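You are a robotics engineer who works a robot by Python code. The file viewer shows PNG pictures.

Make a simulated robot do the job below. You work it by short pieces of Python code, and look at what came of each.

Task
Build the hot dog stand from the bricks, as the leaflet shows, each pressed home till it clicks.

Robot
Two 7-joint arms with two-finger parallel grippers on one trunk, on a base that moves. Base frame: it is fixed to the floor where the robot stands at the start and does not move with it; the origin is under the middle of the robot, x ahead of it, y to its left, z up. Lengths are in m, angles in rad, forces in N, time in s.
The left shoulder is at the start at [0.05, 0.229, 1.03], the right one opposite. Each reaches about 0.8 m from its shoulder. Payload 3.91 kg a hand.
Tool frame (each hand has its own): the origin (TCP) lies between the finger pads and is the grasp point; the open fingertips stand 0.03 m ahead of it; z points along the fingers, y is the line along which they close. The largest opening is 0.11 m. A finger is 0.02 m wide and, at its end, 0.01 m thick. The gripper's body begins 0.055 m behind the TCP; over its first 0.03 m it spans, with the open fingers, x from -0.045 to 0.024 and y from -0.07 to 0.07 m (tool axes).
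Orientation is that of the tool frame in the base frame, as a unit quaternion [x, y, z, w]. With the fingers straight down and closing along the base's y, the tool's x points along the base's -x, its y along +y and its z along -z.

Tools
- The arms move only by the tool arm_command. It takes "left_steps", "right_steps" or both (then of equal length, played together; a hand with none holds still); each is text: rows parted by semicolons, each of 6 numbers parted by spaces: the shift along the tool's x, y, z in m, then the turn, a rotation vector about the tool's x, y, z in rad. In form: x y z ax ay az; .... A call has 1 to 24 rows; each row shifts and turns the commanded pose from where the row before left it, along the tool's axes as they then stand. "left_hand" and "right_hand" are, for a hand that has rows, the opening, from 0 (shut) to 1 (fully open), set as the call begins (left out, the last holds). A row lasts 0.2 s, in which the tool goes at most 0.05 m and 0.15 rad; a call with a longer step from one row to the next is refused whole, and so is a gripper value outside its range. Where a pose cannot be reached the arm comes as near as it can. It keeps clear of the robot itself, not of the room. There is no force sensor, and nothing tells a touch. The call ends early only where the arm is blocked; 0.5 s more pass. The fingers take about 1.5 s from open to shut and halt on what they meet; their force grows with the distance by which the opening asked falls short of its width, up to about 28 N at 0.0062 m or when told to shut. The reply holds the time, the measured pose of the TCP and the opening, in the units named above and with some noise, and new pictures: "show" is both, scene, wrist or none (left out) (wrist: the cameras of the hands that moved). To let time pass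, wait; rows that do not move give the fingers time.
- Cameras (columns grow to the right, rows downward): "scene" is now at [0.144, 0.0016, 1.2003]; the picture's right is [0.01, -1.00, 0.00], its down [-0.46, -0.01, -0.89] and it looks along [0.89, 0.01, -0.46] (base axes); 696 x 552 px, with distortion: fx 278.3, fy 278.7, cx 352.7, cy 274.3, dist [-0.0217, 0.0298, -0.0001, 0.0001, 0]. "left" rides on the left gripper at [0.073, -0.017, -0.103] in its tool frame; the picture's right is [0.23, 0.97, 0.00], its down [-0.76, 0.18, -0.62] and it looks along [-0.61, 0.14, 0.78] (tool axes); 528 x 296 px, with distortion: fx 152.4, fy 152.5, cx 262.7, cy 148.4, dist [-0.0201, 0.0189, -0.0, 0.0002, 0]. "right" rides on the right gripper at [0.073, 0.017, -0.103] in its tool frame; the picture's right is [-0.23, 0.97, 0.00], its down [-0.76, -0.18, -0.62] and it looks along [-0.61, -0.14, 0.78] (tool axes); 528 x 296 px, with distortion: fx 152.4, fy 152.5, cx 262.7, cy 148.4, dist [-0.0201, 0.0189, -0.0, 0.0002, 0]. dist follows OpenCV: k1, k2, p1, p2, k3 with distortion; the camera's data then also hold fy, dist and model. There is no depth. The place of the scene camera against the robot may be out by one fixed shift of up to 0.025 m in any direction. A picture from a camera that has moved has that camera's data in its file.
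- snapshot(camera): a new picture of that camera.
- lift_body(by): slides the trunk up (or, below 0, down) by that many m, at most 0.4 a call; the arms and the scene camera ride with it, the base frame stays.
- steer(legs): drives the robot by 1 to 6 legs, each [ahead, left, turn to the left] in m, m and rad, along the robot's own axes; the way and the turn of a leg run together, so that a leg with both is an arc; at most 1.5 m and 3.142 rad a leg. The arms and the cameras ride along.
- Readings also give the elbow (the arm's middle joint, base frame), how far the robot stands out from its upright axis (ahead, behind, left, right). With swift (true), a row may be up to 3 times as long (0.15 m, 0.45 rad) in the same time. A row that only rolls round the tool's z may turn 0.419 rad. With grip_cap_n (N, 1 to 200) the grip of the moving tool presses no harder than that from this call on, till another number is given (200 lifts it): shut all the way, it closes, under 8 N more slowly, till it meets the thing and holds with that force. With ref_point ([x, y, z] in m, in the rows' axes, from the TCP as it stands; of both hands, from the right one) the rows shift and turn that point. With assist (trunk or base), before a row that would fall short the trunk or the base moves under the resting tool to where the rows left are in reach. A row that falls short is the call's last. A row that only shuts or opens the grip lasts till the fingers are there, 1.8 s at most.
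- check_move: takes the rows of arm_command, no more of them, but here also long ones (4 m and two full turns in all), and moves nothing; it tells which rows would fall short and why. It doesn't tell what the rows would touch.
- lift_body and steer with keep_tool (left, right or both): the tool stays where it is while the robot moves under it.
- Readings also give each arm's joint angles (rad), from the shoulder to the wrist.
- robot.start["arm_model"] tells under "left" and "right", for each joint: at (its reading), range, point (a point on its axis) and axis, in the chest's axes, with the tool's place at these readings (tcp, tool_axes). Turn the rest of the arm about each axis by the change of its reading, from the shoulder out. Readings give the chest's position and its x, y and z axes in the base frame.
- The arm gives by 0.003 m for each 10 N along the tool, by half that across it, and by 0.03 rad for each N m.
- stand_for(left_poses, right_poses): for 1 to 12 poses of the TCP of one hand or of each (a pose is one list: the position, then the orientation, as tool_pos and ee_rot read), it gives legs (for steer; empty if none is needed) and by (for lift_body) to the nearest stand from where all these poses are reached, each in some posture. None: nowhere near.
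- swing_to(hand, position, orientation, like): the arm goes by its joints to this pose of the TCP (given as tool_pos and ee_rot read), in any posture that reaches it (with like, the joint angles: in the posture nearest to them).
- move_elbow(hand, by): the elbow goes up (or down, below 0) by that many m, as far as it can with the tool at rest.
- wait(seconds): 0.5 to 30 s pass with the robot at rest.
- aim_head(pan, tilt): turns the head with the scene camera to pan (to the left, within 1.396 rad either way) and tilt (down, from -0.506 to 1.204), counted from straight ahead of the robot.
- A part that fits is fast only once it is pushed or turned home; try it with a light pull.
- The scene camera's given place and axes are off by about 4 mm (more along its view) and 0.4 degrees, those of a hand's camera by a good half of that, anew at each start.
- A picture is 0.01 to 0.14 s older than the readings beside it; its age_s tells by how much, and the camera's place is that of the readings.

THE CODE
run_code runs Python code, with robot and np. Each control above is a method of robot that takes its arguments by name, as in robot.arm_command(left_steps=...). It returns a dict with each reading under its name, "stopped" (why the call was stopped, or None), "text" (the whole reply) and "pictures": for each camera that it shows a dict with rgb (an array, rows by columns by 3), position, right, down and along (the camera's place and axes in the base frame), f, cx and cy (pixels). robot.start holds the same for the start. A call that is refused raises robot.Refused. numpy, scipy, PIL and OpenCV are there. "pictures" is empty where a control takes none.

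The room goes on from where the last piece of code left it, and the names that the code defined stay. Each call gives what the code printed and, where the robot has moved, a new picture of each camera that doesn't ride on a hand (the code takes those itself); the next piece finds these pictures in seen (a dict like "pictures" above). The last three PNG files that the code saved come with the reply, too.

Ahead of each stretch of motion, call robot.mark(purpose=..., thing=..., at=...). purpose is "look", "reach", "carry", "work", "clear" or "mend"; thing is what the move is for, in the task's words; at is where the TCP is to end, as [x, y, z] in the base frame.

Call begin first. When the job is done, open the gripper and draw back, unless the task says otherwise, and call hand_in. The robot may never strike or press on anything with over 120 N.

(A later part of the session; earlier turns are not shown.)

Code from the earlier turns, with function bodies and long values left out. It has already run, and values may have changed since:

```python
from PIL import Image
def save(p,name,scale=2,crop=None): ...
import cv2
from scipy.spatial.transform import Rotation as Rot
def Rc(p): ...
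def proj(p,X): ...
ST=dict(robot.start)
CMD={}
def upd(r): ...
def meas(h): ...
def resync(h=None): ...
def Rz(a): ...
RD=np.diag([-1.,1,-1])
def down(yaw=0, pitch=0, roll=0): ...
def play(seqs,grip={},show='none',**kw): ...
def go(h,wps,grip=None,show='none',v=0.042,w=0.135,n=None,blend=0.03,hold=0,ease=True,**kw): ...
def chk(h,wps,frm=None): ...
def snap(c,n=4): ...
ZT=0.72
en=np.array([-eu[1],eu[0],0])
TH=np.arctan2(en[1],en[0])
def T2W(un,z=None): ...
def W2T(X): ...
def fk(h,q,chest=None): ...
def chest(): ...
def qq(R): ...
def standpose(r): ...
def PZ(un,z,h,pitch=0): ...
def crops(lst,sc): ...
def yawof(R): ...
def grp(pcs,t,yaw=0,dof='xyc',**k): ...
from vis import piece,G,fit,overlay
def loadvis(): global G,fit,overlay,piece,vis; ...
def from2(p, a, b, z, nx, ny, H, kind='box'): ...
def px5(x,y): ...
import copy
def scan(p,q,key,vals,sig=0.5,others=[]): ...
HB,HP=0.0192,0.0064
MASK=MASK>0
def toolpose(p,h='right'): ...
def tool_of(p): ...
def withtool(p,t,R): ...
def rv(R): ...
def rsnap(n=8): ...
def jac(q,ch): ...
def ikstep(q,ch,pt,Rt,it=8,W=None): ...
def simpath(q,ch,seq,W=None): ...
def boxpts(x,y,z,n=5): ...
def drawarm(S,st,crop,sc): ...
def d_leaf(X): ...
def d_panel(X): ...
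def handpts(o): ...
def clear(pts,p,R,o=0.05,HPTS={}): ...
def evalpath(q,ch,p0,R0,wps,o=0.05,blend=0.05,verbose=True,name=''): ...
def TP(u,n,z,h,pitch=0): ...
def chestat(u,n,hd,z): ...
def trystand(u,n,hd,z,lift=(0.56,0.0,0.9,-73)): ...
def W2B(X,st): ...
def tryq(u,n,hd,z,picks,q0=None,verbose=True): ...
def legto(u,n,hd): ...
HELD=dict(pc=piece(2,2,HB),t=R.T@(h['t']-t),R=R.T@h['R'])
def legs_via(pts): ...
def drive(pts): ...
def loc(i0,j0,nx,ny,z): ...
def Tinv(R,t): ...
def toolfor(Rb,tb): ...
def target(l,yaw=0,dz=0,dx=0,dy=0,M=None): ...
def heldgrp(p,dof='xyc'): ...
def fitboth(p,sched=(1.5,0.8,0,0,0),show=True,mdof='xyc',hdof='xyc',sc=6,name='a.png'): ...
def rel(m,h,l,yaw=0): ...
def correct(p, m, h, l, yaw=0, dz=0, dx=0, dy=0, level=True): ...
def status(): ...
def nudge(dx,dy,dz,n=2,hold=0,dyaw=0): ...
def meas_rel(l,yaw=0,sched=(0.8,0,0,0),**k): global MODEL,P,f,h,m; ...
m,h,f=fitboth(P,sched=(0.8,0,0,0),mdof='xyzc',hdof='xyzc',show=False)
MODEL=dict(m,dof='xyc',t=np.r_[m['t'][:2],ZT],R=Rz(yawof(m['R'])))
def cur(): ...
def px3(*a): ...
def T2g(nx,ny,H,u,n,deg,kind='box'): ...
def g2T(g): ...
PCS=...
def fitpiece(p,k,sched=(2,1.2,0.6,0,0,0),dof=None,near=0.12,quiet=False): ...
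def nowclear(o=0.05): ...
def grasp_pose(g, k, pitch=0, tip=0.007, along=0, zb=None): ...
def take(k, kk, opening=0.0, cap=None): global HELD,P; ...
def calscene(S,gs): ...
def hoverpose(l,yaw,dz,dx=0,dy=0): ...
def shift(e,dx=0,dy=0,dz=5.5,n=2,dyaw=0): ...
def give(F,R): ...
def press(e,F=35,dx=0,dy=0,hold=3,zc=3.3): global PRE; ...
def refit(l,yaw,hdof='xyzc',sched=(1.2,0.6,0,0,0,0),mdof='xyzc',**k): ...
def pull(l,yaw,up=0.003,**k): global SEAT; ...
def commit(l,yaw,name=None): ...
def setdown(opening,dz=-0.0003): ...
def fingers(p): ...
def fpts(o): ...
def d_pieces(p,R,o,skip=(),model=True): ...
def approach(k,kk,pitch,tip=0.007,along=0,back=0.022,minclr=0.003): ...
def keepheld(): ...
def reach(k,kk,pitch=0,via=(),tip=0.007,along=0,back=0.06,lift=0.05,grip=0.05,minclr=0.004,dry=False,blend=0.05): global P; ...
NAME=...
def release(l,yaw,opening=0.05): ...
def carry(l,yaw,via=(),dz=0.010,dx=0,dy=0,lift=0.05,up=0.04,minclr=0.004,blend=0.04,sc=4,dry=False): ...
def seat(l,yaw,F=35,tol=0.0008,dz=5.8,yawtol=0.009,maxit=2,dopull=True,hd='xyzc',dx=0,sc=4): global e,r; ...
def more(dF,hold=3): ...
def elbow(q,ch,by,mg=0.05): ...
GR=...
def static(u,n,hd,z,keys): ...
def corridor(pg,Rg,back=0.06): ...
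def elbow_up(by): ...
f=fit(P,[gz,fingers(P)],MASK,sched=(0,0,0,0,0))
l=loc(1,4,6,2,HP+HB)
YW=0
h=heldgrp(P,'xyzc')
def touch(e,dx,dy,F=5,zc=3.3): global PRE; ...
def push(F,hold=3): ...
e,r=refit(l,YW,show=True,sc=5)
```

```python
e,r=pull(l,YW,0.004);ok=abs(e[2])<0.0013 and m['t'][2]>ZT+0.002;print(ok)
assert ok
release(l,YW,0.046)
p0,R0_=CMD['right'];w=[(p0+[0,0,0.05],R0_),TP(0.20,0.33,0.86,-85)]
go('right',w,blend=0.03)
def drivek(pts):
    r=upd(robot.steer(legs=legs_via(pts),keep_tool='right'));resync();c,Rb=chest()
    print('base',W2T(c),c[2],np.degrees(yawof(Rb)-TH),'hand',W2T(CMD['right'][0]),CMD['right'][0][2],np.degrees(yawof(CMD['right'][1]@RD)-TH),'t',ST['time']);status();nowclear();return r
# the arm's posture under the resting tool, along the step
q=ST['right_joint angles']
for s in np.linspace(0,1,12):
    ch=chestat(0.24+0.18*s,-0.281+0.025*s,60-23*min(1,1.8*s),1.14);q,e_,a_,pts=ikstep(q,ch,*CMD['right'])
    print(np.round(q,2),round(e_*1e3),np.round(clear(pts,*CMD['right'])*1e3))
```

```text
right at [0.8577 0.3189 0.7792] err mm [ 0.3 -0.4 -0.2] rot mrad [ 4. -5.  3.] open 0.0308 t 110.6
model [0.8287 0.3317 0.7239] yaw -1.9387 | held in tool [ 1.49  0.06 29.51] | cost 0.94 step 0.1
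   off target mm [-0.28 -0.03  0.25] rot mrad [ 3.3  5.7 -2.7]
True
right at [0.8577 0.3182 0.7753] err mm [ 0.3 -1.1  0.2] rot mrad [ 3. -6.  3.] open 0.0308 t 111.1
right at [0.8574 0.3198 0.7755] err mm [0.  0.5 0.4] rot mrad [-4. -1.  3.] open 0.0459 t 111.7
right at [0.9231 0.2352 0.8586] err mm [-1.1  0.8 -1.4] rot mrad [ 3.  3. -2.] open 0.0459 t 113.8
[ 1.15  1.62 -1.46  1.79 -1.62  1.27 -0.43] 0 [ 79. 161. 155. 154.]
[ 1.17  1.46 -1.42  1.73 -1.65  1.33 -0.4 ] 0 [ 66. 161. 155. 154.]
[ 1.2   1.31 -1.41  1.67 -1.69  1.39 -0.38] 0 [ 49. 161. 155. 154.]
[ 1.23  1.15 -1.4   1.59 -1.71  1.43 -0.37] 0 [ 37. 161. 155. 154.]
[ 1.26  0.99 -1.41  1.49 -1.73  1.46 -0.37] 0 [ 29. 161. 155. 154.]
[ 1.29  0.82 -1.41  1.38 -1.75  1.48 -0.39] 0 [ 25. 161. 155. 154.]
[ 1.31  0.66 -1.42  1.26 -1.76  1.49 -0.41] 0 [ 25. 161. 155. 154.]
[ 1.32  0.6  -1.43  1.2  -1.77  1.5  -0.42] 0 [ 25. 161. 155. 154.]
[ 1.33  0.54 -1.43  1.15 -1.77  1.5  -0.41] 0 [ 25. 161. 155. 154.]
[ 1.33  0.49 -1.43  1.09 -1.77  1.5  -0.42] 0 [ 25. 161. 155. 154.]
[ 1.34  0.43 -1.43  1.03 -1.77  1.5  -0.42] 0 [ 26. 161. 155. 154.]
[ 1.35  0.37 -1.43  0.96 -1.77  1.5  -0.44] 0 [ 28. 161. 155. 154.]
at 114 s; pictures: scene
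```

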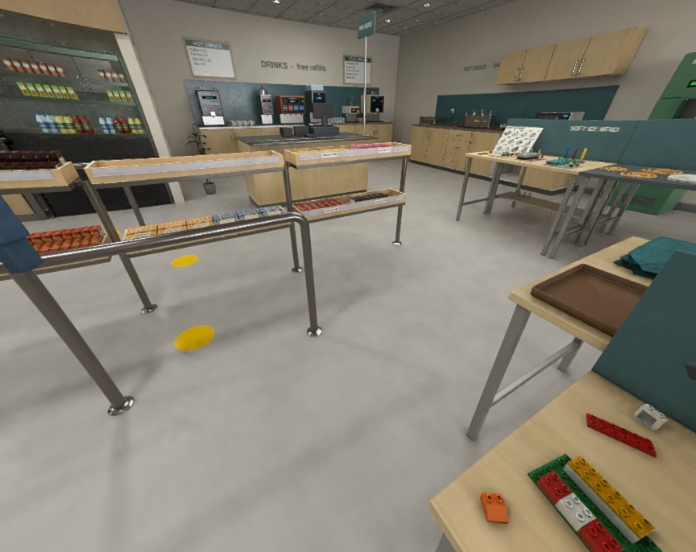

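```python
robot.mark(purpose='reach',thing='yellow 2x6 plate',at=grasp_pose(PCS['yp2'],*GR['yp2'])[0].tolist())
r=drivek([(0.335,-0.281,37),(0.42,-0.257,37)])
def best_elbow(mg=0.14):
    q=ST['right_joint angles'];q2=elbow(q,chest(),0.3,mg);return q2,float(fk('right',q2,chest())[2][3][2]-fk('right',q,chest())[2][3][2])
q2,by=best_elbow();print(np.round(q2,2),by)
for pt,al in[(0,-0.02),(0,-0.03),(8,-0.015),(12,-0.012),(15,-0.005),(20,0)]:
    pg,Rg=grasp_pose(PCS['yp2'],0,pt,0.0003,al);Hh=handpts(0.042)@Rg.T+pg;print(pt,al,round(d_panel(Hh).min()*1e3,1),W2T(Hh)[:,1].max())
```

```text
base [ 0.4219 -0.2585] 1.1416 36.824576110341816 hand [0.2011 0.3292] 0.8584 -84.97756521550151 t 119.6
t 119.6 err [0. 0. 0.] [0. 0. 0.] q [1.344, 0.363, -1.438, 0.941, -1.772, 1.485, -0.445] chest [0.3023, 0.1405, 1.1416]
clear now (armL,armP,handL,handP) [ 31. 163. 154. 155.]
[ 1.74  0.22 -2.41  0.94 -0.89  1.07 -0.55] 0.10238215008662843
0 -0.02 0.0 0.5468775274577484
0 -0.03 4.4 0.5416169565847854
8 -0.015 2.7 0.5433461251465134
12 -0.012 4.2 0.5417611414881679
15 -0.005 3.0 0.5430484855465311
20 0 4.3 0.5416638855750144
at 120 s; pictures: scene
```

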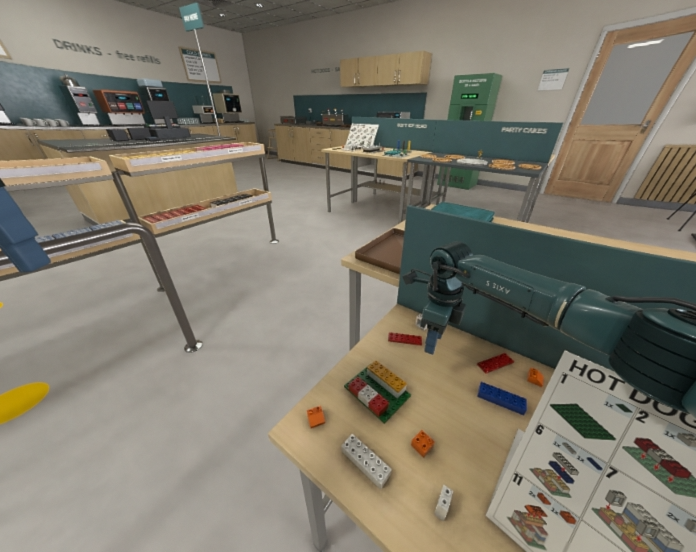

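```python
pg,Rg=grasp_pose(PCS['yp2'],0,0,0.0003,-0.032);hv=pg+[0,0,0.06]-en*0.012
w=[TP(0.36,0.43,0.87,-65),(T2W([0.52,0.45],0.85),Rg),(hv,Rg)]
q,_=evalpath(q2,chest(),*CMD['right'],w);evalpath(q,chest(),hv,Rg,[(pg,Rg)],o=0.042)
robot.mark(purpose='reach',thing='yellow 2x6 plate',at=pg.tolist())
elbow_up(by)
q,i1=evalpath(*cur(),w);_,i2=evalpath(q,chest(),hv,Rg,[(pg,Rg)],o=0.042)
assert i1['C'].min()>0.01 and i1['e']<0.001
go('right',w,blend=0.06);status();nowclear()
P=rsnap()
for k in['yp2','yround','brown','rround']: fitpiece(P,k)
Image.fromarray(overlay(P,[PCS['yp2'],PCS['yround']],sc=4,pad=10,both=False)).save('a.png')
pg,Rg=grasp_pose(PCS['yp2'],0,0,0.0003,-0.032);evalpath(*cur(),[(pg,Rg)],o=0.042);
```

```text
err 0 0 clr(armL,armP,handL,handP) [68. 25. 77. 17.] lim j3 0.09 q [ 1.68  1.   -2.44  0.91 -0.98  1.03 -1.77] dq 0.07
 err 0 0 clr(armL,armP,handL,handP) [ 22.  13. 122.   5.] lim j3 0.14 q [ 1.39  0.87 -2.33  0.6  -0.82  1.01 -1.93] dq 0.09
elbow up by 0.105 None
t 121.4 err [ 0.  -0.1  0.1] [-0.  0. -1.] q [1.744, 0.223, -2.405, 0.942, -0.897, 1.079, -0.546] chest [0.3045, 0.1408, 1.1417]
clear now (armL,armP,handL,handP) [105. 160. 154. 155.]
 err 0 0 clr(armL,armP,handL,handP) [69. 25. 77. 17.] lim j3 0.10 q [ 1.69  1.01 -2.44  0.93 -0.99  1.03 -1.76] dq 0.07
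 err 0 0 clr(armL,armP,handL,handP) [ 24.  13. 122.   5.] lim j3 0.14 q [ 1.4   0.88 -2.33  0.62 -0.83  1.   -1.92] dq 0.09
right at [ 0.9764 -0.1827  0.8107] err mm [2.5 0.3 0.4] rot mrad [ 2. -1. -2.] open 0.0459 t 124.9
t 124.9 err [2.5 0.3 0.4] [ 2. -1. -2.] q [1.524, 1.068, -2.098, 0.902, -1.211, 1.119, -1.721] chest [0.3039, 0.1403, 1.1438]
clear now (armL,armP,handL,handP) [ 57.  23. 124.  15.]
yp2 [0.6213 0.495 ] 31.7 z 0.7200 cost 0.77 step 0.43
<string>:117: RuntimeWarning: Mean of empty slice.
numpy/_core/_methods.py:136: RuntimeWarning: invalid value encountered in divide
  ret = um.true_divide(
numpy/_core/fromnumeric.py:3860: RuntimeWarning: Mean of empty slice.
  return _methods._mean(a, axis=axis, dtype=dtype,
numpy/_core/_methods.py:144: RuntimeWarning: invalid value encountered in scalar divide
  ret = ret.dtype.type(ret / rcount)
<string>:141: RuntimeWarning: invalid value encountered in scalar divide
<string>:79: RuntimeWarning: invalid value encountered in cast
<string>:146: RuntimeWarning: Mean of empty slice.
yround [nan nan] nan z nan cost nan step nan
brown [0.5806 0.3829] 0.0 z 0.7200 cost 0.40 step 0.04
rround [0.6787 0.3712] 0.0 z 0.7200 cost 0.51 step 0.01
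<string>:88: RuntimeWarning: invalid value encountered in cast
Traceback (most recent call last):
  File "code77", line 12, in <module>
    Image.fromarray(overlay(P,[PCS['yp2'],PCS['yround']],sc=4,pad=10,both=False)).save('a.png')
                    ~~~~~~~^^^^^^^^^^^^^^^^^^^^^^^^^^^^^^^^^^^^^^^^^^^^^^^^^^^^^
cv2.error: OpenCV(4.12.0) /io/opencv/modules/imgproc/src/resize.cpp:4208: error: (-215:Assertion failed) !ssize.empty() in function 'resize'
at 125 s; pictures: scene
```

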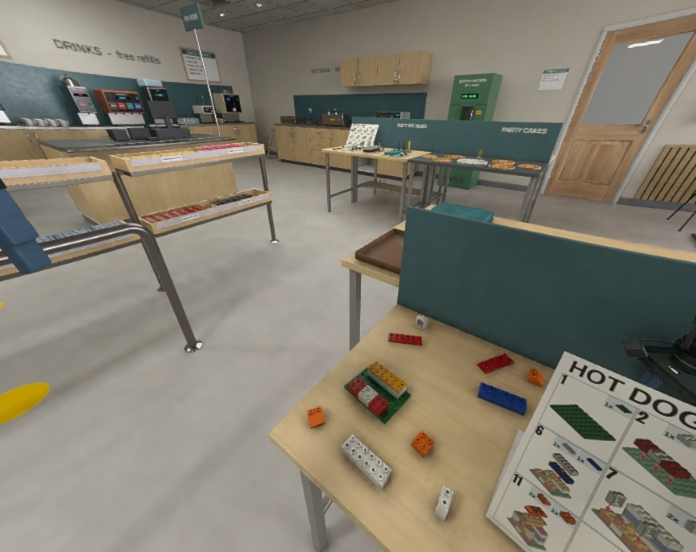

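```python
PCS['yround']=T2g(1,1,HB,0.729,0.520,75,'round')
pg,Rg=grasp_pose(PCS['yp2'],0,0,0.0003,-0.032);evalpath(*cur(),[(pg,Rg)],o=0.042)
q2,by=best_elbow();print(by);evalpath(q2,chest(),*CMD['right'],[(pg,Rg)],o=0.042)
save(P,'right.png',2)
# the panel's and the leaflet's foot in this picture
im=P['rgb'].copy();im=cv2.resize(im,None,fx=2,fy=2,interpolation=cv2.INTER_CUBIC)
for u in proj(P,T2W(np.c_[np.linspace(0.45,0.75,30),np.full(30,0.546)])): cv2.circle(im,(int(u[0]*2+.5),int(u[1]*2+.5)),1,(255,255,0),-1)
Image.fromarray(im).save('right.png')
```

```text
err 0 0 clr(armL,armP,handL,handP) [ 15.  13. 122.   5.] lim j3 0.47 q [ 1.3   0.9  -2.04  0.61 -1.07  1.06 -1.87] dq 0.09
0.020125952274260284
 err 0 0 clr(armL,armP,handL,handP) [ 24.  13. 122.   5.] lim j3 0.15 q [ 1.38  0.87 -2.32  0.61 -0.83  1.   -1.92] dq 0.09
at 125 s; pictures: right.png
```

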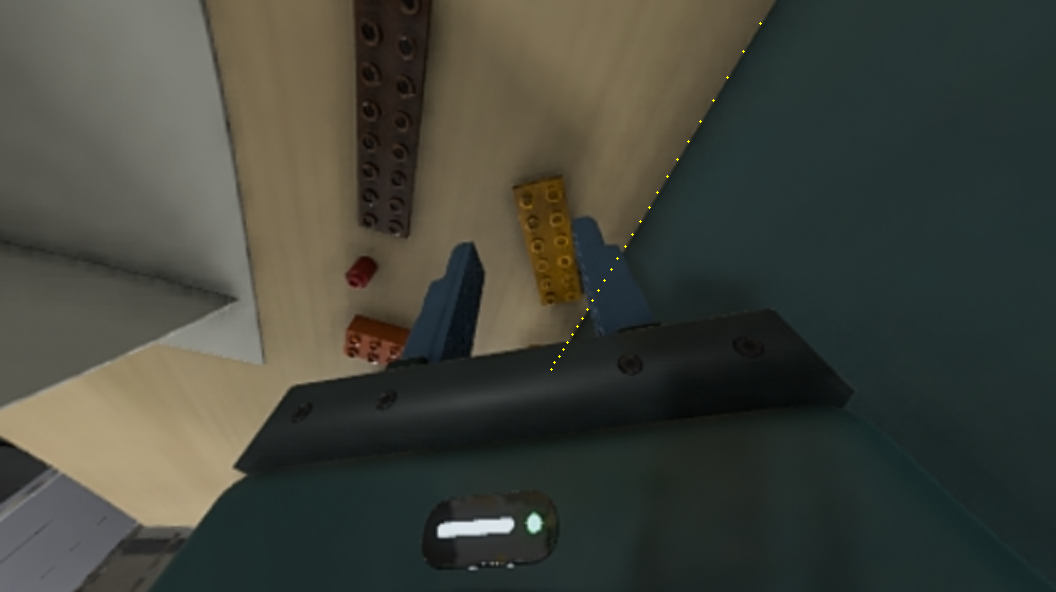

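```python
robot.mark(purpose='reach',thing='yellow 2x6 plate',at=pg.tolist())
P=approach('yp2',0,0,tip=0.0002,along=-0.033);nowclear(0.046)
```

```text
err 0 0 clr(armL,armP,handL,handP) [ 15.  13. 123.   6.] lim j3 0.47 q [ 1.3   0.9  -2.04  0.61 -1.07  1.05 -1.87] dq 0.09
finger room {'yp2': 7.3}
right at [ 0.9872 -0.1808  0.7509] err mm [0.9 0.3 0.7] rot mrad [ 2. -1. -2.] open 0.0459 t 126.7
yp2 [0.6218 0.4943] 31.2 z 0.7200 cost 0.81 step 0.79
in tool [-33.1  -1.8  30.9]
clear now (armL,armP,handL,handP) [ 14.  12. 126.   5.]
at 127 s; pictures: scene
```

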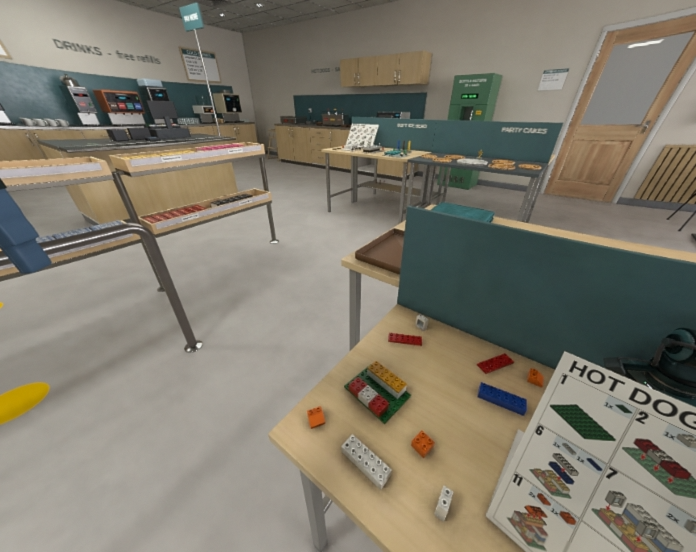

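```python
take('yp2',0);assert 0.027<ST['right_opening']<0.033
l=loc(1,0,6,2,HP+HB);YW=0
p0,R0_=CMD['right']
via=[(p0+[0,0,0.03]-en*0.006,R0_),(T2W([0.55,0.445],0.85),R0_),TP(0.34,0.42,0.87,-70)]
carry(l,YW,via=via,lift=0,dry=True,blend=0.05)
ph,Rh=hoverpose(l,YW,0.01);chk('right',via+[(ph+[0,0,0.04],Rh),(ph,Rh),(ph-[0,0,0.023],Rh)])
e,r=carry(l,YW,via=via,lift=0,blend=0.05,sc=5)
```

```text
right at [ 0.9874 -0.1827  0.7512] err mm [ 1.1 -1.6  1. ] rot mrad [ 2. -1.  7.] open 0.0306 t 127.5
yp2 [0.6217 0.4965] 32.8 z 0.7200 cost 0.83 step 0.25
yaw vs hand mrad 12.1
in tool [-32.25   0.31  31.16]
carry err 0 0 clr(armL,armP,handL,handP) [23. 15. 71.  8.] lim j2 0.32 q [ 1.46 -0.08 -2.1   0.77 -1.26  1.13  0.04] dq 0.11
h -99.00021843482627 room at seat {'M:base': 15.9, 'M:white': 6.7, 'M:redB': 1.2}
every row is in reach
carry err 0 0 clr(armL,armP,handL,handP) [23. 15. 71.  8.] lim j2 0.32 q [ 1.46 -0.08 -2.1   0.77 -1.26  1.13  0.04] dq 0.11
h -99.00021843482627 room at seat {'M:base': 15.9, 'M:white': 6.7, 'M:redB': 1.2}
right at [0.8103 0.3718 0.7876] err mm [ 0.2 -1.6  0.8] rot mrad [ 0. -2.  4.] open 0.0306 t 131.6
t 131.6 err [ 0.2 -1.6  0.8] [ 0. -2.  4.] q [1.459, -0.077, -2.096, 0.775, -1.269, 1.133, 0.042] chest [0.3038, 0.1403, 1.1438]
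model [0.829  0.3304 0.7198] yaw -1.9372 | held in tool [-32.35   0.42  31.03] | cost 0.71 step 0.08
   off target mm [ 0.35  0.31 11.1 ] rot mrad [ 2.3  1.  11. ]
at 132 s; pictures: scene, a.png
```

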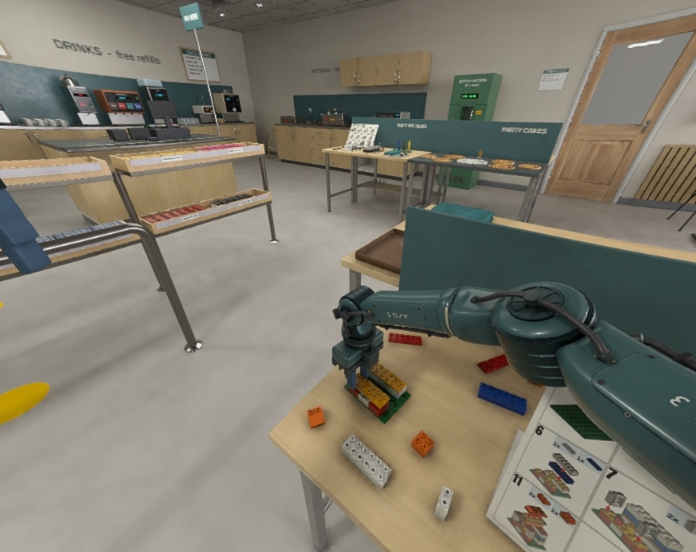

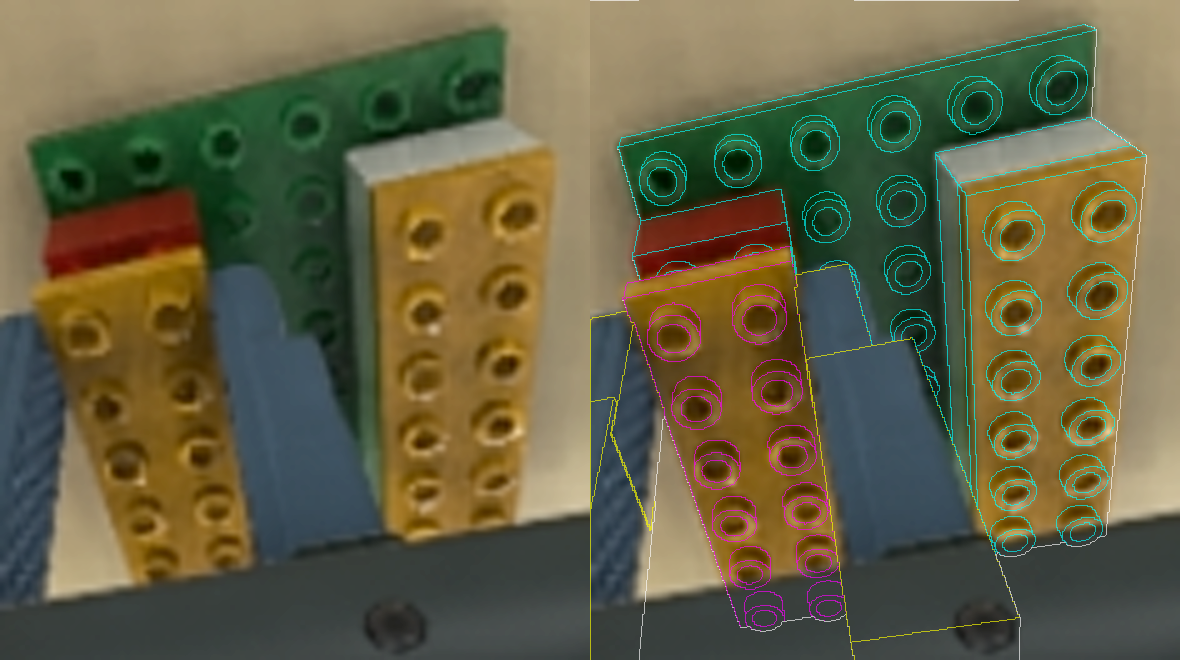

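```python
def seat(l,yaw,F=50,tol=0.0011,gain=0.85,dyaw=None,hd='xyzc',dx=0,sc=4,dopull=True):
    global e,r
    keepheld();L=max(HELD['pc']['nx'],HELD['pc']['ny'])
    if dyaw is None: dyaw=-r[2]*0.8 if (L>2 and abs(r[2])>0.008) else 0
    c,C=CMD['right'];piv=h['t']-tool_of(P)[0];d=MODEL['R'].T@(piv-Rz(dyaw)@piv)*1e3
    global PRE
    a=c+MODEL['R']@np.array([dx-gain*e[0]*1e3+d[0],-gain*e[1]*1e3+d[1],0])*1e-3;C=Rz(dyaw)@C
    PRE=a-[0,0,e[2]-0.0033]
    play({'right':[(a-[0,0,max(0,e[2]-0.007)*0.8],C),(PRE+[0,0,0.002],C),(PRE+give(5,C),C)]})
    e,r=refit(l,yaw,hdof=hd)
    if max(abs(e[0]),abs(e[1]))>tol or (L>2 and abs(r[2])>0.02): print('NOT ALIGNED');return False
    return finish(l,yaw,F,hd,sc,dopull)
def finish(l,yaw,F=50,hd='xyzc',sc=4,dopull=True):
    global e,r
    robot.mark(purpose='work',thing=NAME[HELD['name']],at=hoverpose(l,yaw,0)[0].tolist())
    push(F);e,r=refit(l,yaw,hdof=hd,show=True,sc=sc)
    if abs(e[2])>0.0013: print('NOT DOWN');return False
    if dopull:
        e,r=pull(l,yaw,0.004,hdof=hd,show=True,sc=sc);ok=abs(e[2])<0.0013 and m['t'][2]>ZT+0.0018;print('HOLDS' if ok else 'CHECK');return ok
ok=seat(l,YW,50,dyaw=-0.005,sc=5)
```

```text
right at [0.8106 0.3728 0.7805] err mm [ 0.5 -0.9  3. ] rot mrad [-1. -1. -2.] open 0.0306 t 132.4
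model [0.8291 0.331  0.7202] yaw -1.9363 | held in tool [-32.26   0.44  30.89] | cost 0.71 step 0.2
   off target mm [-0.15 -0.    3.84] rot mrad [ 1.1 -0.6  0.2]
right at [0.8112 0.3734 0.7756] err mm [ 1.1 -0.3 11.6] rot mrad [-1. -1.  0.] open 0.0306 t 133.7
model [0.8297 0.3315 0.7186] yaw -1.9347 | held in tool [-31.08   0.51  28.09] | cost 0.72 step 0.11
   off target mm [-1.49  0.12  3.3 ] rot mrad [ 1.1 -0.6 -8.6]
NOT DOWN
at 134 s; pictures: scene, a.png
```

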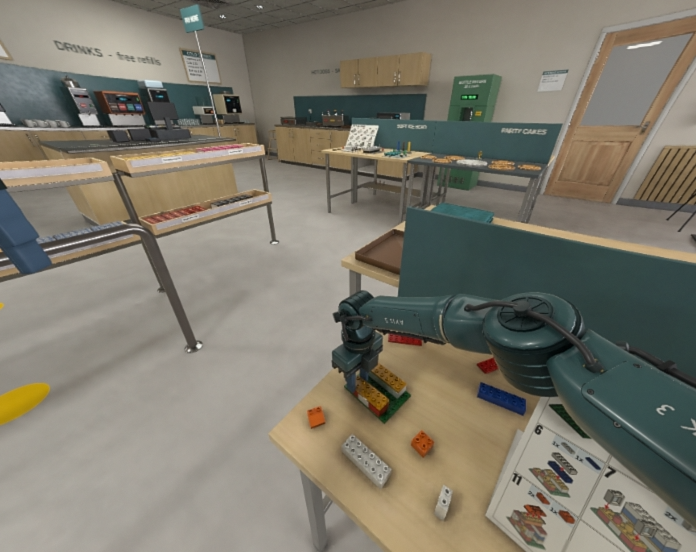

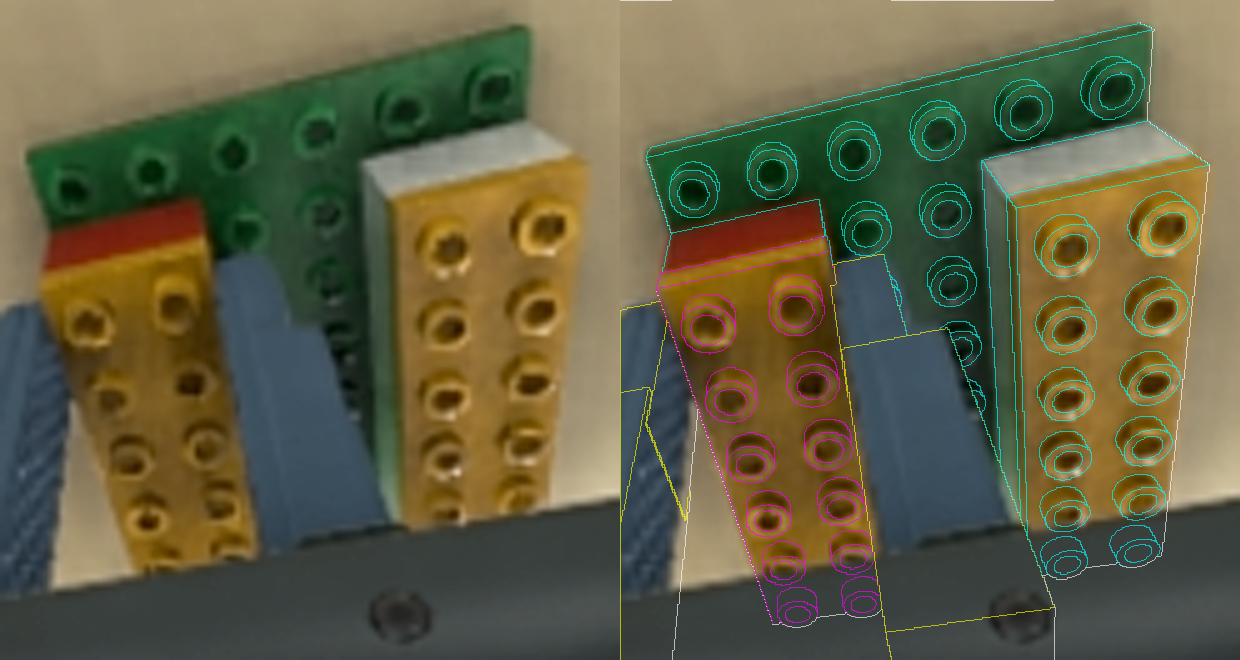

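```python
def full(l,yaw,hdof='xyzabc',mdof='xyzabc'):
    global P,m,h,f
    P=rsnap(16);m=copy.deepcopy(MODEL);m['dof']=mdof
    best=None
    for dz,pit in[(0,0),(0.003,0),(0.002,-0.04),(0.002,0.04)]:
        mm=copy.deepcopy(m);Rb,tb=target(l,yaw,dz);hh=dict(pcs=[HELD['pc']],t=tb,R=Rot.from_rotvec(MODEL['R'][:,1]*pit).as_matrix()@Rb,dof=hdof)
        ff=fit(P,[mm,hh,fingers(P)],MASK,sched=(1,0.5,0,0,0,0,0,0));print(round(ff['cost'],3),end='');rel(mm,hh,l,yaw)
        if best is None or ff['cost']<best[0]['cost']: best=(ff,mm,hh)
    f,m,h=best;print('model',m['t'],np.round(rv(Rz(-yawof(m['R']))@m['R'])*1e3,1))
full(l,YW)
Image.fromarray(overlay(P,[m,h,fingers(P)],sc=5,pad=4)).save('a.png')
S=snap('scene',16);save(S,'b.png',12,(330,345,425,430))
```

```text
0.715   off target mm [ 0.79 -0.12  1.51] rot mrad [ 19.1 -79.4  -2.9]
0.743   off target mm [0.85 0.53 4.13] rot mrad [  67.1 -100.5   11.2]
0.718   off target mm [ 0.59 -0.08  1.71] rot mrad [ 18.8 -75.1  -2.6]
0.759   off target mm [-0.98 -0.08  1.99] rot mrad [ 26.9 141.2 -24.8]
model [0.8295 0.3317 0.7186] [-9.1  3.9  0. ]
at 134 s; pictures: a.png, b.png
```

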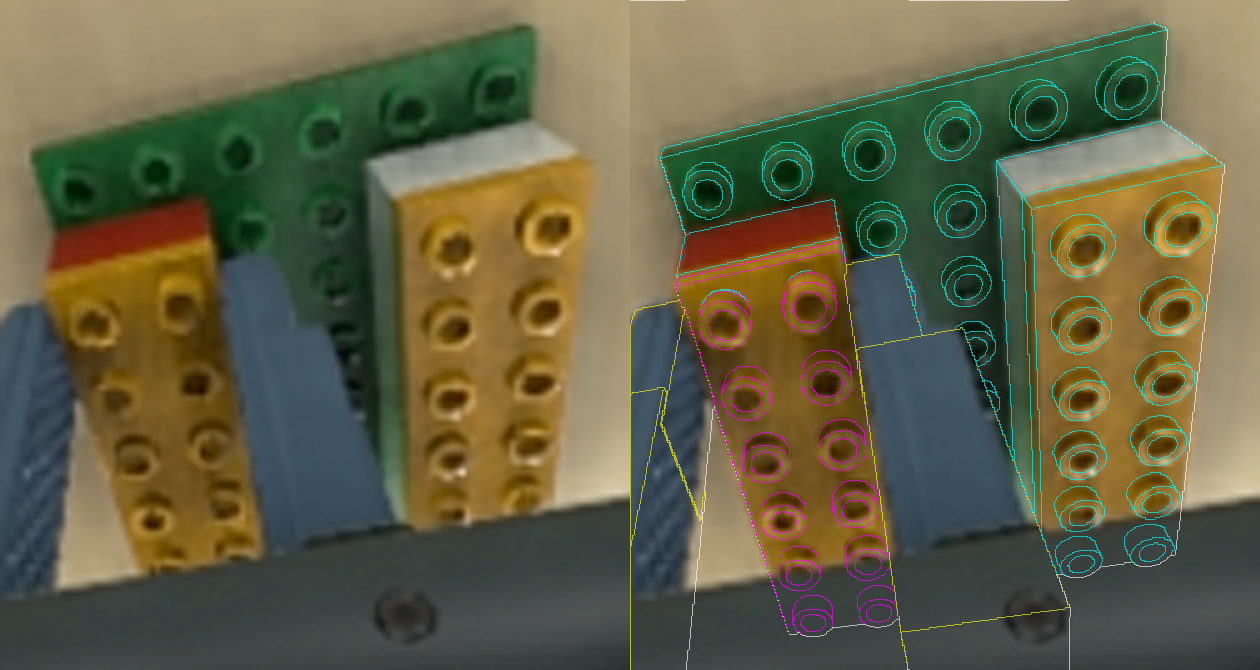

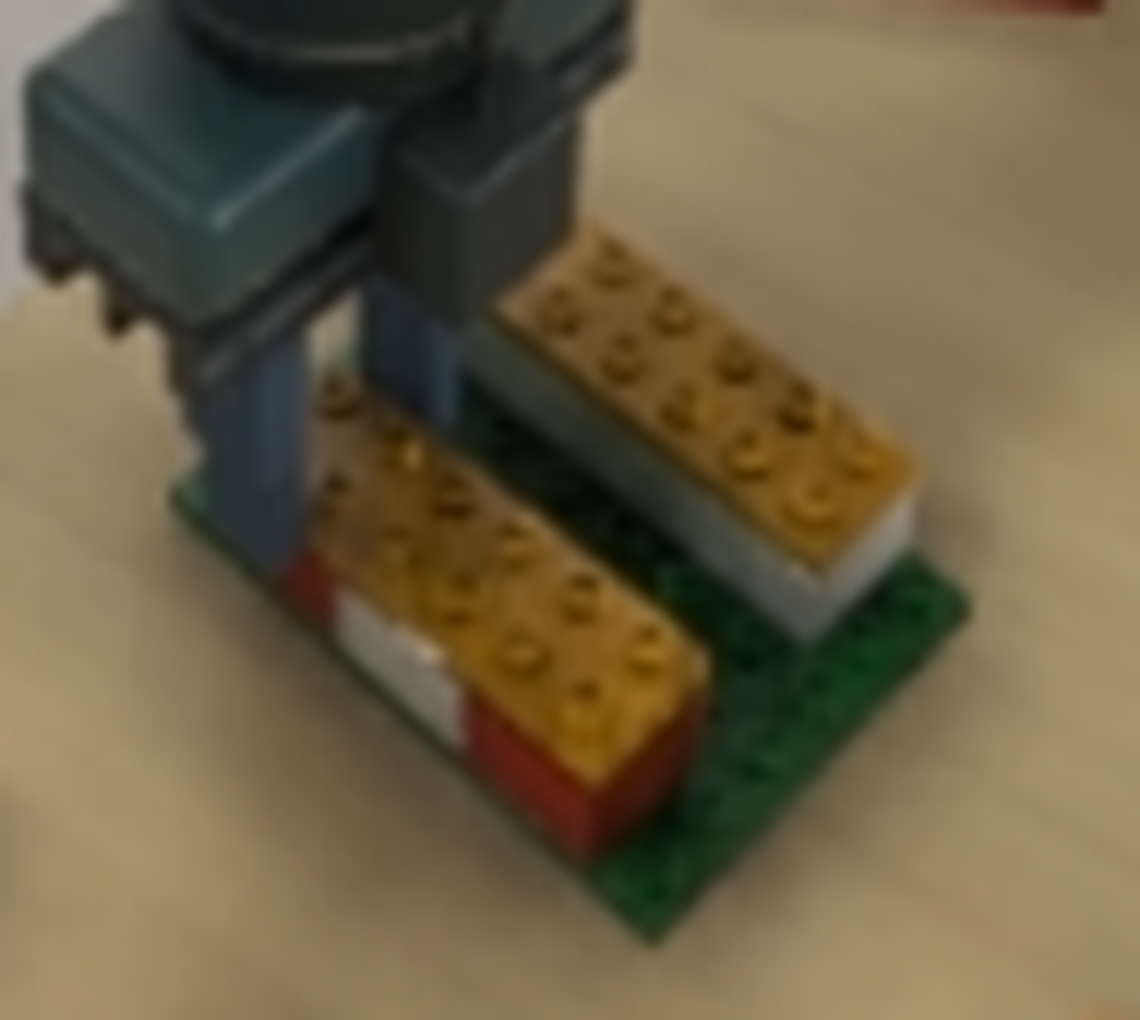

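```python
t,R=meas('right');c,C=CMD['right'];SEAT=np.r_[PRE[:2],t[2]]
robot.mark(purpose='work',thing='yellow 2x6 plate',at=(MODEL['t']+MODEL['R']@(l+[0.028,0,0.041])).tolist())
play({'right':[((c+SEAT)/2,C),(SEAT,C)]})
play({'right':[CMD['right']]},{'right':0.044})
top=MODEL['t']+MODEL['R']@(l+[0.028,0,HP+0.0045+0.03]);Rt=down(yawof(MODEL['R']))
go('right',[(SEAT+[0,0,0.03],C)],n=2)
go('right',[(top+[0,0,0.02],Rt),(top+[0,0,0.012],Rt)],grip=0.006,n=6,hold=1,blend=0.01)
full(l,YW)
Image.fromarray(overlay(P,[m,h,fingers(P)],sc=4,pad=4)).save('a.png')
t,R=tool_of(P);print('tip in model',m['R'].T@(t+R[:,2]*0.03-m['t'])-l)
```

```text
right at [0.8113 0.3734 0.7757] err mm [ 1.2 -0.3  0.1] rot mrad [-1. -1.  0.] open 0.0306 t 134.4
right at [0.811  0.3731 0.7755] err mm [ 0.9 -0.6 -0.1] rot mrad [-1. -1.  0.] open 0.0438 t 135.0
right at [0.8109 0.3738 0.8052] err mm [ 0.8  0.1 -0.4] rot mrad [-1. -1.  0.] open 0.0438 t 135.9
right at [0.79   0.3146 0.7998] err mm [ 0.2 -2.1  1.3] rot mrad [-1.  2. -3.] open 0.0056 t 137.4
0.632   off target mm [-0.09  0.14  2.27] rot mrad [ -0.3 -30.5  -1.5]
0.632   off target mm [-0.08  0.14  2.29] rot mrad [ -0.2 -31.2  -1.4]
0.632   off target mm [-0.1   0.14  2.27] rot mrad [ -0.2 -30.1  -1.7]
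0.632   off target mm [-0.1   0.15  2.27] rot mrad [  0.5 -30.3  -1.7]
model [0.8282 0.3305 0.7205] [-1.6  4.   0. ]
tip in model [0.0285 0.002  0.0238]
at 137 s; pictures: scene, a.png
```

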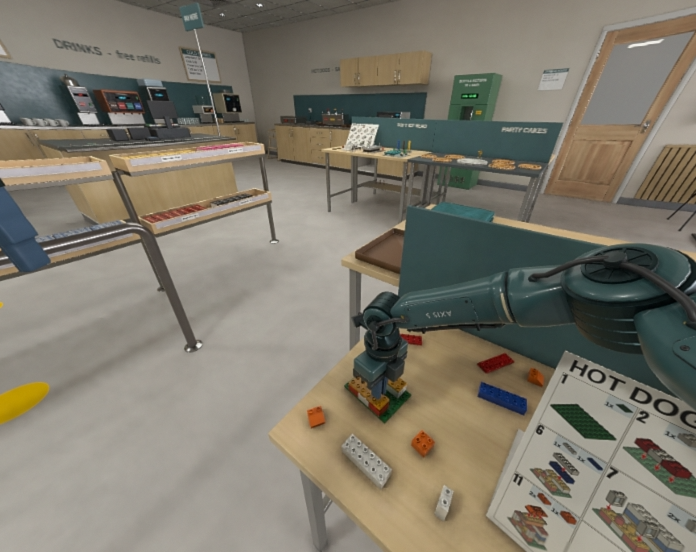

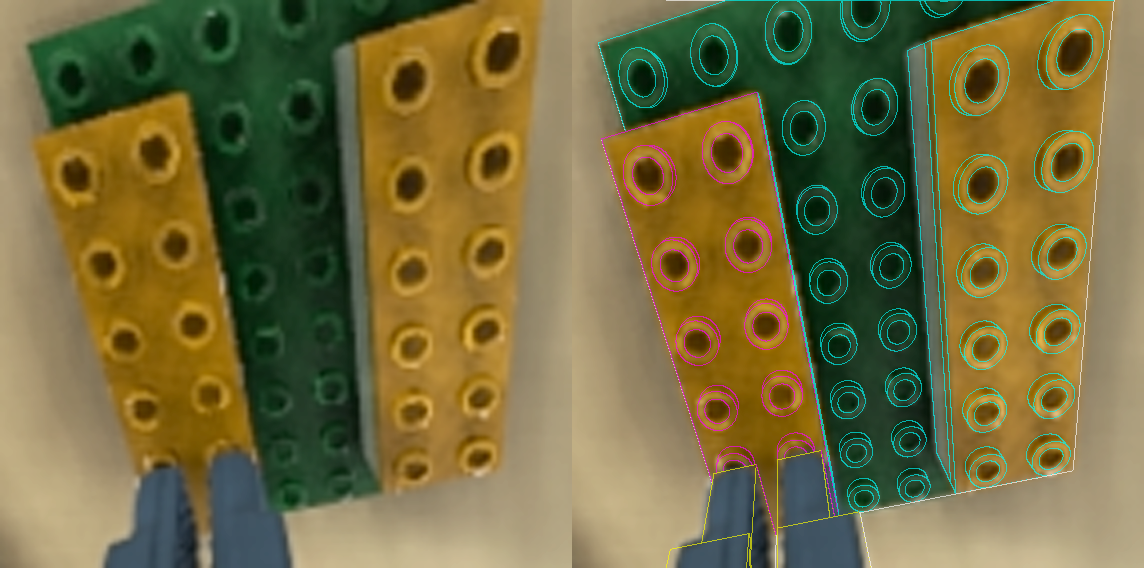

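```python
c,C=CMD['right'];a=c+MODEL['R']@np.array([-0.002,-0.0015,0]);PRE=a-[0,0,0.0098]
play({'right':[(a-[0,0,0.005],C),(PRE,C)]+[(PRE+give(F,C),C) for F in(20,40,50,50,50,50)]})
full(l,YW);t,R=tool_of(P);print('tip in model',m['R'].T@(t+R[:,2]*0.03-m['t'])-l)
```

```text
right at [0.7912 0.3181 0.7859] err mm [ 2.1 -1.  12.2] rot mrad [-3.  1. -1.] open 0.0056 t 139.1
0.624   off target mm [ 0.34 -0.24 -0.04] rot mrad [-29.7  -6.5   0.8]
0.631   off target mm [0.05 0.2  0.4 ] rot mrad [ 2.  15.7 -0.3]
0.624   off target mm [ 0.34 -0.21 -0.02] rot mrad [-28.2  -6.    1. ]
0.624   off target mm [ 0.37 -0.27 -0.06] rot mrad [-31.6  -8.5   1.1]
model [0.8301 0.3315 0.7195] [-1.1  1.8  0. ]
tip in model [0.0265 0.0005 0.0108]
at 139 s; pictures: scene
```

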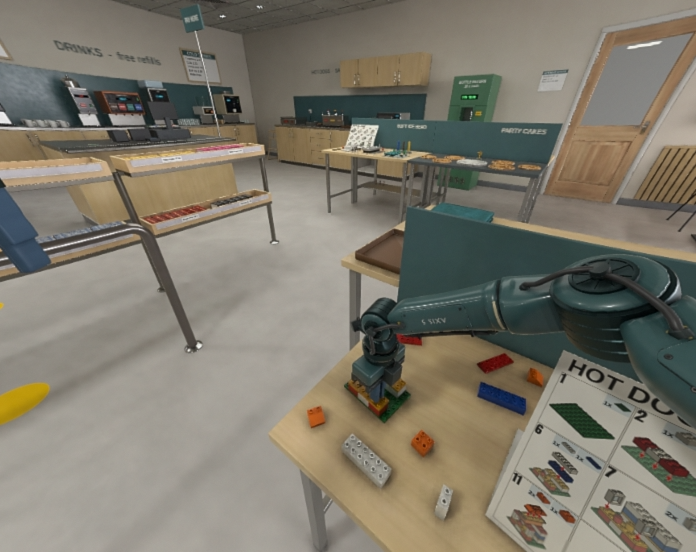

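```python
MODEL=dict(m,dof='xyc',t=np.r_[m['t'][:2],ZT],R=Rz(yawof(m['R'])));commit(l,YW)
def simpath(q,ch,seq,W=None):
    out=[]
    for p,R in seq:
        q,e,a,pts=ikstep(q,ch,p,R,W=W)
        if q[2]<-2.02:
            nv=np.linalg.svd(jac(q,ch)[2])[2][-1]
            if abs(nv[2])>0.2: q,e,a,pts=ikstep(q+nv/nv[2]*0.06*(-2.02-q[2]),ch,p,R)
        out.append((q,e,a,pts))
    return out
PCS['rround']=T2g(1,1,HB,0.680,0.371,0,'round')
p0,R0_=CMD['right'];up=(p0+[0,0,0.06],R0_)
for hh,pt in[(-180,15),(-180,22),(-150,20),(-200,20),(-90,0)]:
    PCS['rround']['R']=Rz(TH+np.radians(hh));pg,Rg=grasp_pose(PCS['rround'],0,pt);hv=pg-Rg[:,2]*0.06
    w=[up,TP(0.27,0.37,0.87,(hh-99)/2,pt/2),(T2W([0.42,0.41],0.87),Rg),(T2W([0.60,0.41],0.85),Rg),(hv,Rg)]
    q,_=evalpath(*cur(),w,name='%d %d'%(hh,pt));evalpath(q,chest(),hv,Rg,[(pg,Rg)],name='   down');print('   ',d_pieces(pg,Rg,0.034))
```

```text
-180 15 err 0 0 clr(armL,armP,handL,handP) [50. 32. 77.  4.] lim j3 0.40 q [ 1.54  1.27 -2.1   1.01 -1.18  1.36  0.28] dq 0.06
   down err 0 0 clr(armL,armP,handL,handP) [16. 51. 65. 23.] lim j3 0.47 q [ 1.37  1.23 -2.09  0.99 -1.11  1.21  0.26] dq 0.04
    {'brown': 8.7, 'rround': 9.4}
-180 22 err 0 0 clr(armL,armP,handL,handP) [46. 10. 83.  0.] lim j3 0.40 q [ 1.42  1.12 -2.07  0.71 -1.05  1.51  0.13] dq 0.07
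   down err 0 0 clr(armL,armP,handL,handP) [12. 20. 67.  3.] lim j3 0.50 q [ 1.29  1.11 -2.05  0.75 -1.01  1.37  0.14] dq 0.04
    {'brown': 8.7, 'rround': 9.4}
-150 20 err 0 0 clr(armL,armP,handL,handP) [50. 25. 71.  0.] lim j3 0.40 q [ 1.52  1.16 -2.11  0.98 -1.28  1.44 -0.13] dq 0.06
   down err 0 0 clr(armL,armP,handL,handP) [15. 41. 52. 13.] lim j3 0.46 q [ 1.37  1.14 -2.1   0.96 -1.25  1.3  -0.14] dq 0.04
    {'brown': 8.8, 'rround': 9.4}
-200 20 err 0 0 clr(armL,armP,handL,handP) [45. 20. 75.  4.] lim j3 0.40 q [ 1.44  1.22 -2.06  0.8  -0.99  1.43  0.44] dq 0.06
   down err 0 0 clr(armL,armP,handL,handP) [11. 34. 61. 18.] lim j3 0.50 q [ 1.29  1.19 -2.06  0.82 -0.92  1.29  0.43] dq 0.04
    {'brown': 9.9, 'rround': 9.4}
-90 0 err 0 0 clr(armL,armP,handL,handP) [27. 81. 37. 76.] lim j3 0.40 q [ 1.65  1.53 -2.1   1.45 -1.51  1.13 -1.02] dq 0.06
   down err 0 0 clr(armL,armP,handL,handP) [ -1. 120.  29. 115.] lim j3 0.41 q [ 1.48  1.41 -2.15  1.33 -1.4   0.92 -1.06] dq 0.05
    {'rround': 9.3}
at 139 s; pictures: none, as the robot has not moved
```

```python
PCS['rround']['R']=Rz(TH+np.radians(-175));pg,Rg=grasp_pose(PCS['rround'],0,13);hv=pg-Rg[:,2]*0.055
c,C=CMD['right']
w=[(PRE+[0,0,0.045],C),TP(0.27,0.36,0.87,-137,6),(T2W([0.42,0.40],0.87),Rg),(T2W([0.60,0.395],0.85),Rg),(hv,Rg)]
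q,i1=evalpath(*cur(),w);_,i2=evalpath(q,chest(),hv,Rg,[(pg,Rg)])
assert i1['C'].min()>0.01
robot.mark(purpose='reach',thing='red round brick',at=pg.tolist())
go('right',w,grip=0.034,blend=0.05,v=0.045);status();nowclear()
P=rsnap();fitpiece(P,'rround');fitpiece(P,'o26',sched=(1.5,0.8,0,0,0));fitpiece(P,'brown',sched=(1.5,0.8,0,0,0))
Image.fromarray(overlay(P,[PCS['rround']],sc=8,pad=14)).save('a.png');save(P,'right.png',2)
evalpath(*cur(),[grasp_pose(PCS['rround'],0,13)]);
```

```text
err 0 0 clr(armL,armP,handL,handP) [45. 50. 66. 17.] lim j3 0.40 q [ 1.56  1.3  -2.11  1.09 -1.23  1.31  0.25] dq 0.05
 err 0 0 clr(armL,armP,handL,handP) [16. 62. 60. 29.] lim j3 0.45 q [ 1.4   1.25 -2.11  1.05 -1.16  1.17  0.22] dq 0.05
right at [ 0.8845 -0.2459  0.8142] err mm [ 2.8 -0.1  2.1] rot mrad [-2.  2.  1.] open 0.0334 t 143.5
t 143.5 err [ 2.8 -0.1  2.1] [-2.  2.  1.] q [1.585, 1.299, -2.142, 1.087, -1.223, 1.307, 0.246] chest [0.3044, 0.1407, 1.1434]
clear now (armL,armP,handL,handP) [49. 57. 82. 24.]
rround [0.6785 0.3724] -85.0 z 0.7200 cost 0.76 step 0.01
o26 [0.7593 0.4073] 83.7 z 0.7200 cost 1.31 step 0.07
brown [0.5801 0.384 ] 0.2 z 0.7200 cost 0.57 step 0.12
 err 0 0 clr(armL,armP,handL,handP) [18. 61. 62. 28.] lim j3 0.42 q [ 1.42  1.25 -2.14  1.05 -1.15  1.16  0.23] dq 0.06
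at 143 s; pictures: scene, a.png, right.png
```

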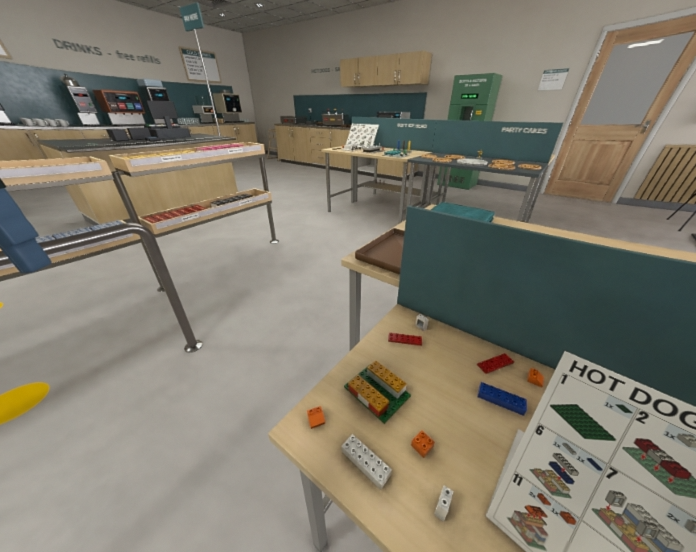

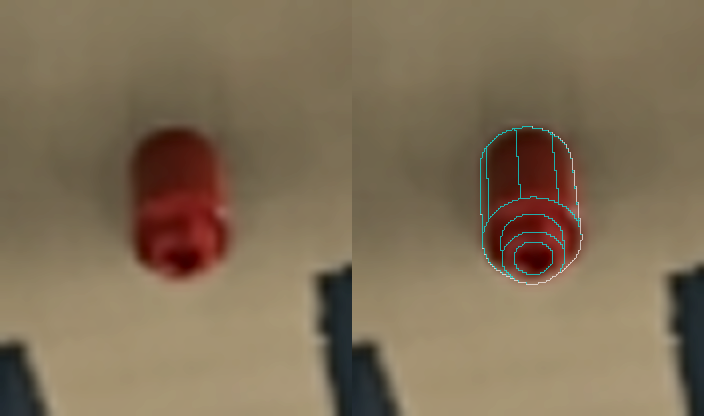

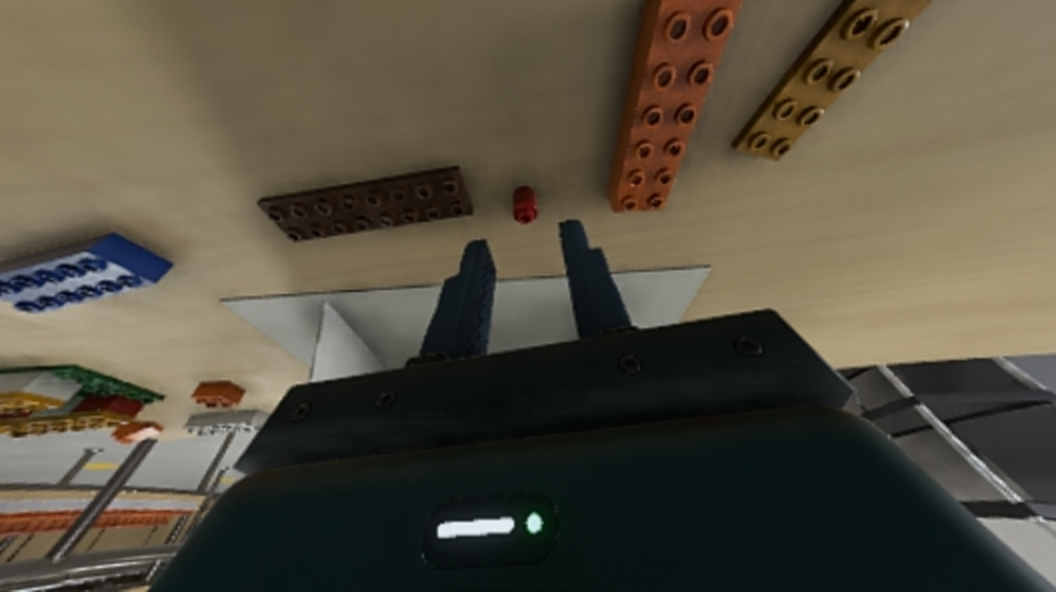

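```python
def trim(k=0.6):
    p,R=meas('right');c,C=CMD['right'];CMD['right']=(c+k*(p-c),C)
trim()
robot.mark(purpose='reach',thing='red round brick',at=pg.tolist())
P=approach('rround',0,13,tip=0.0065);nowclear(0.034)
t,R=tool_of(P);off=R.T@(PCS['rround']['t']-t)
if abs(off[1])<0.002:
    take('rround',0)
```

```text
err 0 0 clr(armL,armP,handL,handP) [18. 60. 61. 27.] lim j3 0.42 q [ 1.41  1.25 -2.14  1.05 -1.15  1.16  0.22] dq 0.06
finger room {'rround': 9.1, 'brown': 7.4}
right at [ 0.8707 -0.2442  0.7579] err mm [-0.4 -1.1 -0.1] rot mrad [-2.  2.  1.] open 0.0334 t 144.7
rround [0.6804 0.3728] -85.0 z 0.7200 cost 0.73 step 0.03
in tool [ 3.6  0.7 38.1]
clear now (armL,armP,handL,handP) [19. 70. 61. 38.]
right at [ 0.8707 -0.2443  0.758 ] err mm [-0.4 -1.2  0. ] rot mrad [-2.  2.  1.] open 0.0146 t 145.4
rround [0.6803 0.3727] -85.0 z 0.7200 cost 0.45 step 0.05
yaw vs hand mrad -0.5
in tool [ 3.54  0.5  38.19]
at 145 s; pictures: scene, a.png
```

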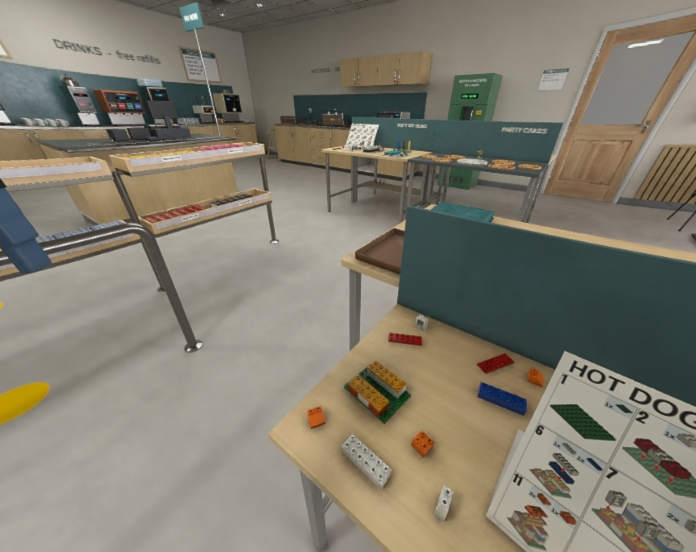

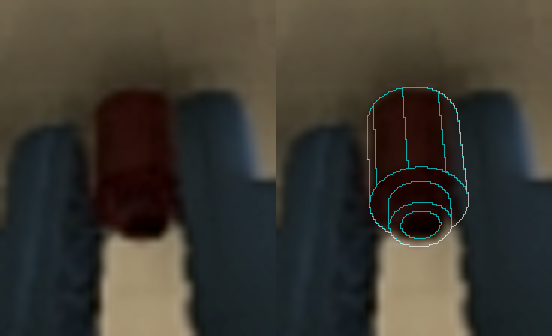

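```python
l=loc(3,0,1,1,2*HP+HB);YW=np.radians(20)
p0,R0_=CMD['right']
via=[(T2W([0.60,0.395],0.85),R0_),(T2W([0.42,0.40],0.87),R0_),TP(0.26,0.35,0.87,-130,13)]
def refit(l,yaw,hdof='xyzc',sched=(1.2,0.6,0,0,0,0),mdof='xyzc',**k):
    if HELD['pc']['kind']=='round': hdof=hdof.replace('c','')
    return meas_rel(l,yaw,mdof=mdof,hdof=hdof,sched=sched,**k)
e,r=carry(l,YW,via=via,lift=0.055,blend=0.05,sc=5)
```

```text
carry err 0 0 clr(armL,armP,handL,handP) [23. 50. 65. 17.] lim j2 0.24 q [ 1.42 -0.16 -2.    0.66 -1.41  1.42 -0.29] dq 0.06
h -79.01959405385156 room at seat {'M:redA': 18.4, 'M:white': 10.2, 'M:redB': 8.4, 'M:yp2': 2.0}
right at [0.794  0.3587 0.7995] err mm [-1.2  0.1 -0.5] rot mrad [ 3. -2.  1.] open 0.0145 t 150.3
t 150.3 err [-1.2  0.1 -0.5] [ 3. -2.  1.] q [1.415, -0.154, -1.988, 0.686, -1.429, 1.421, -0.271] chest [0.3043, 0.1407, 1.1438]
model [0.83   0.3328 0.719 ] yaw -1.9377 | held in tool [ 3.93  0.32 38.56] | cost 0.81 step 0.12
   off target mm [ 1.09 -0.79 10.08] rot mrad [ 0.2  3.7 -0.7]
at 150 s; pictures: scene, a.png
```

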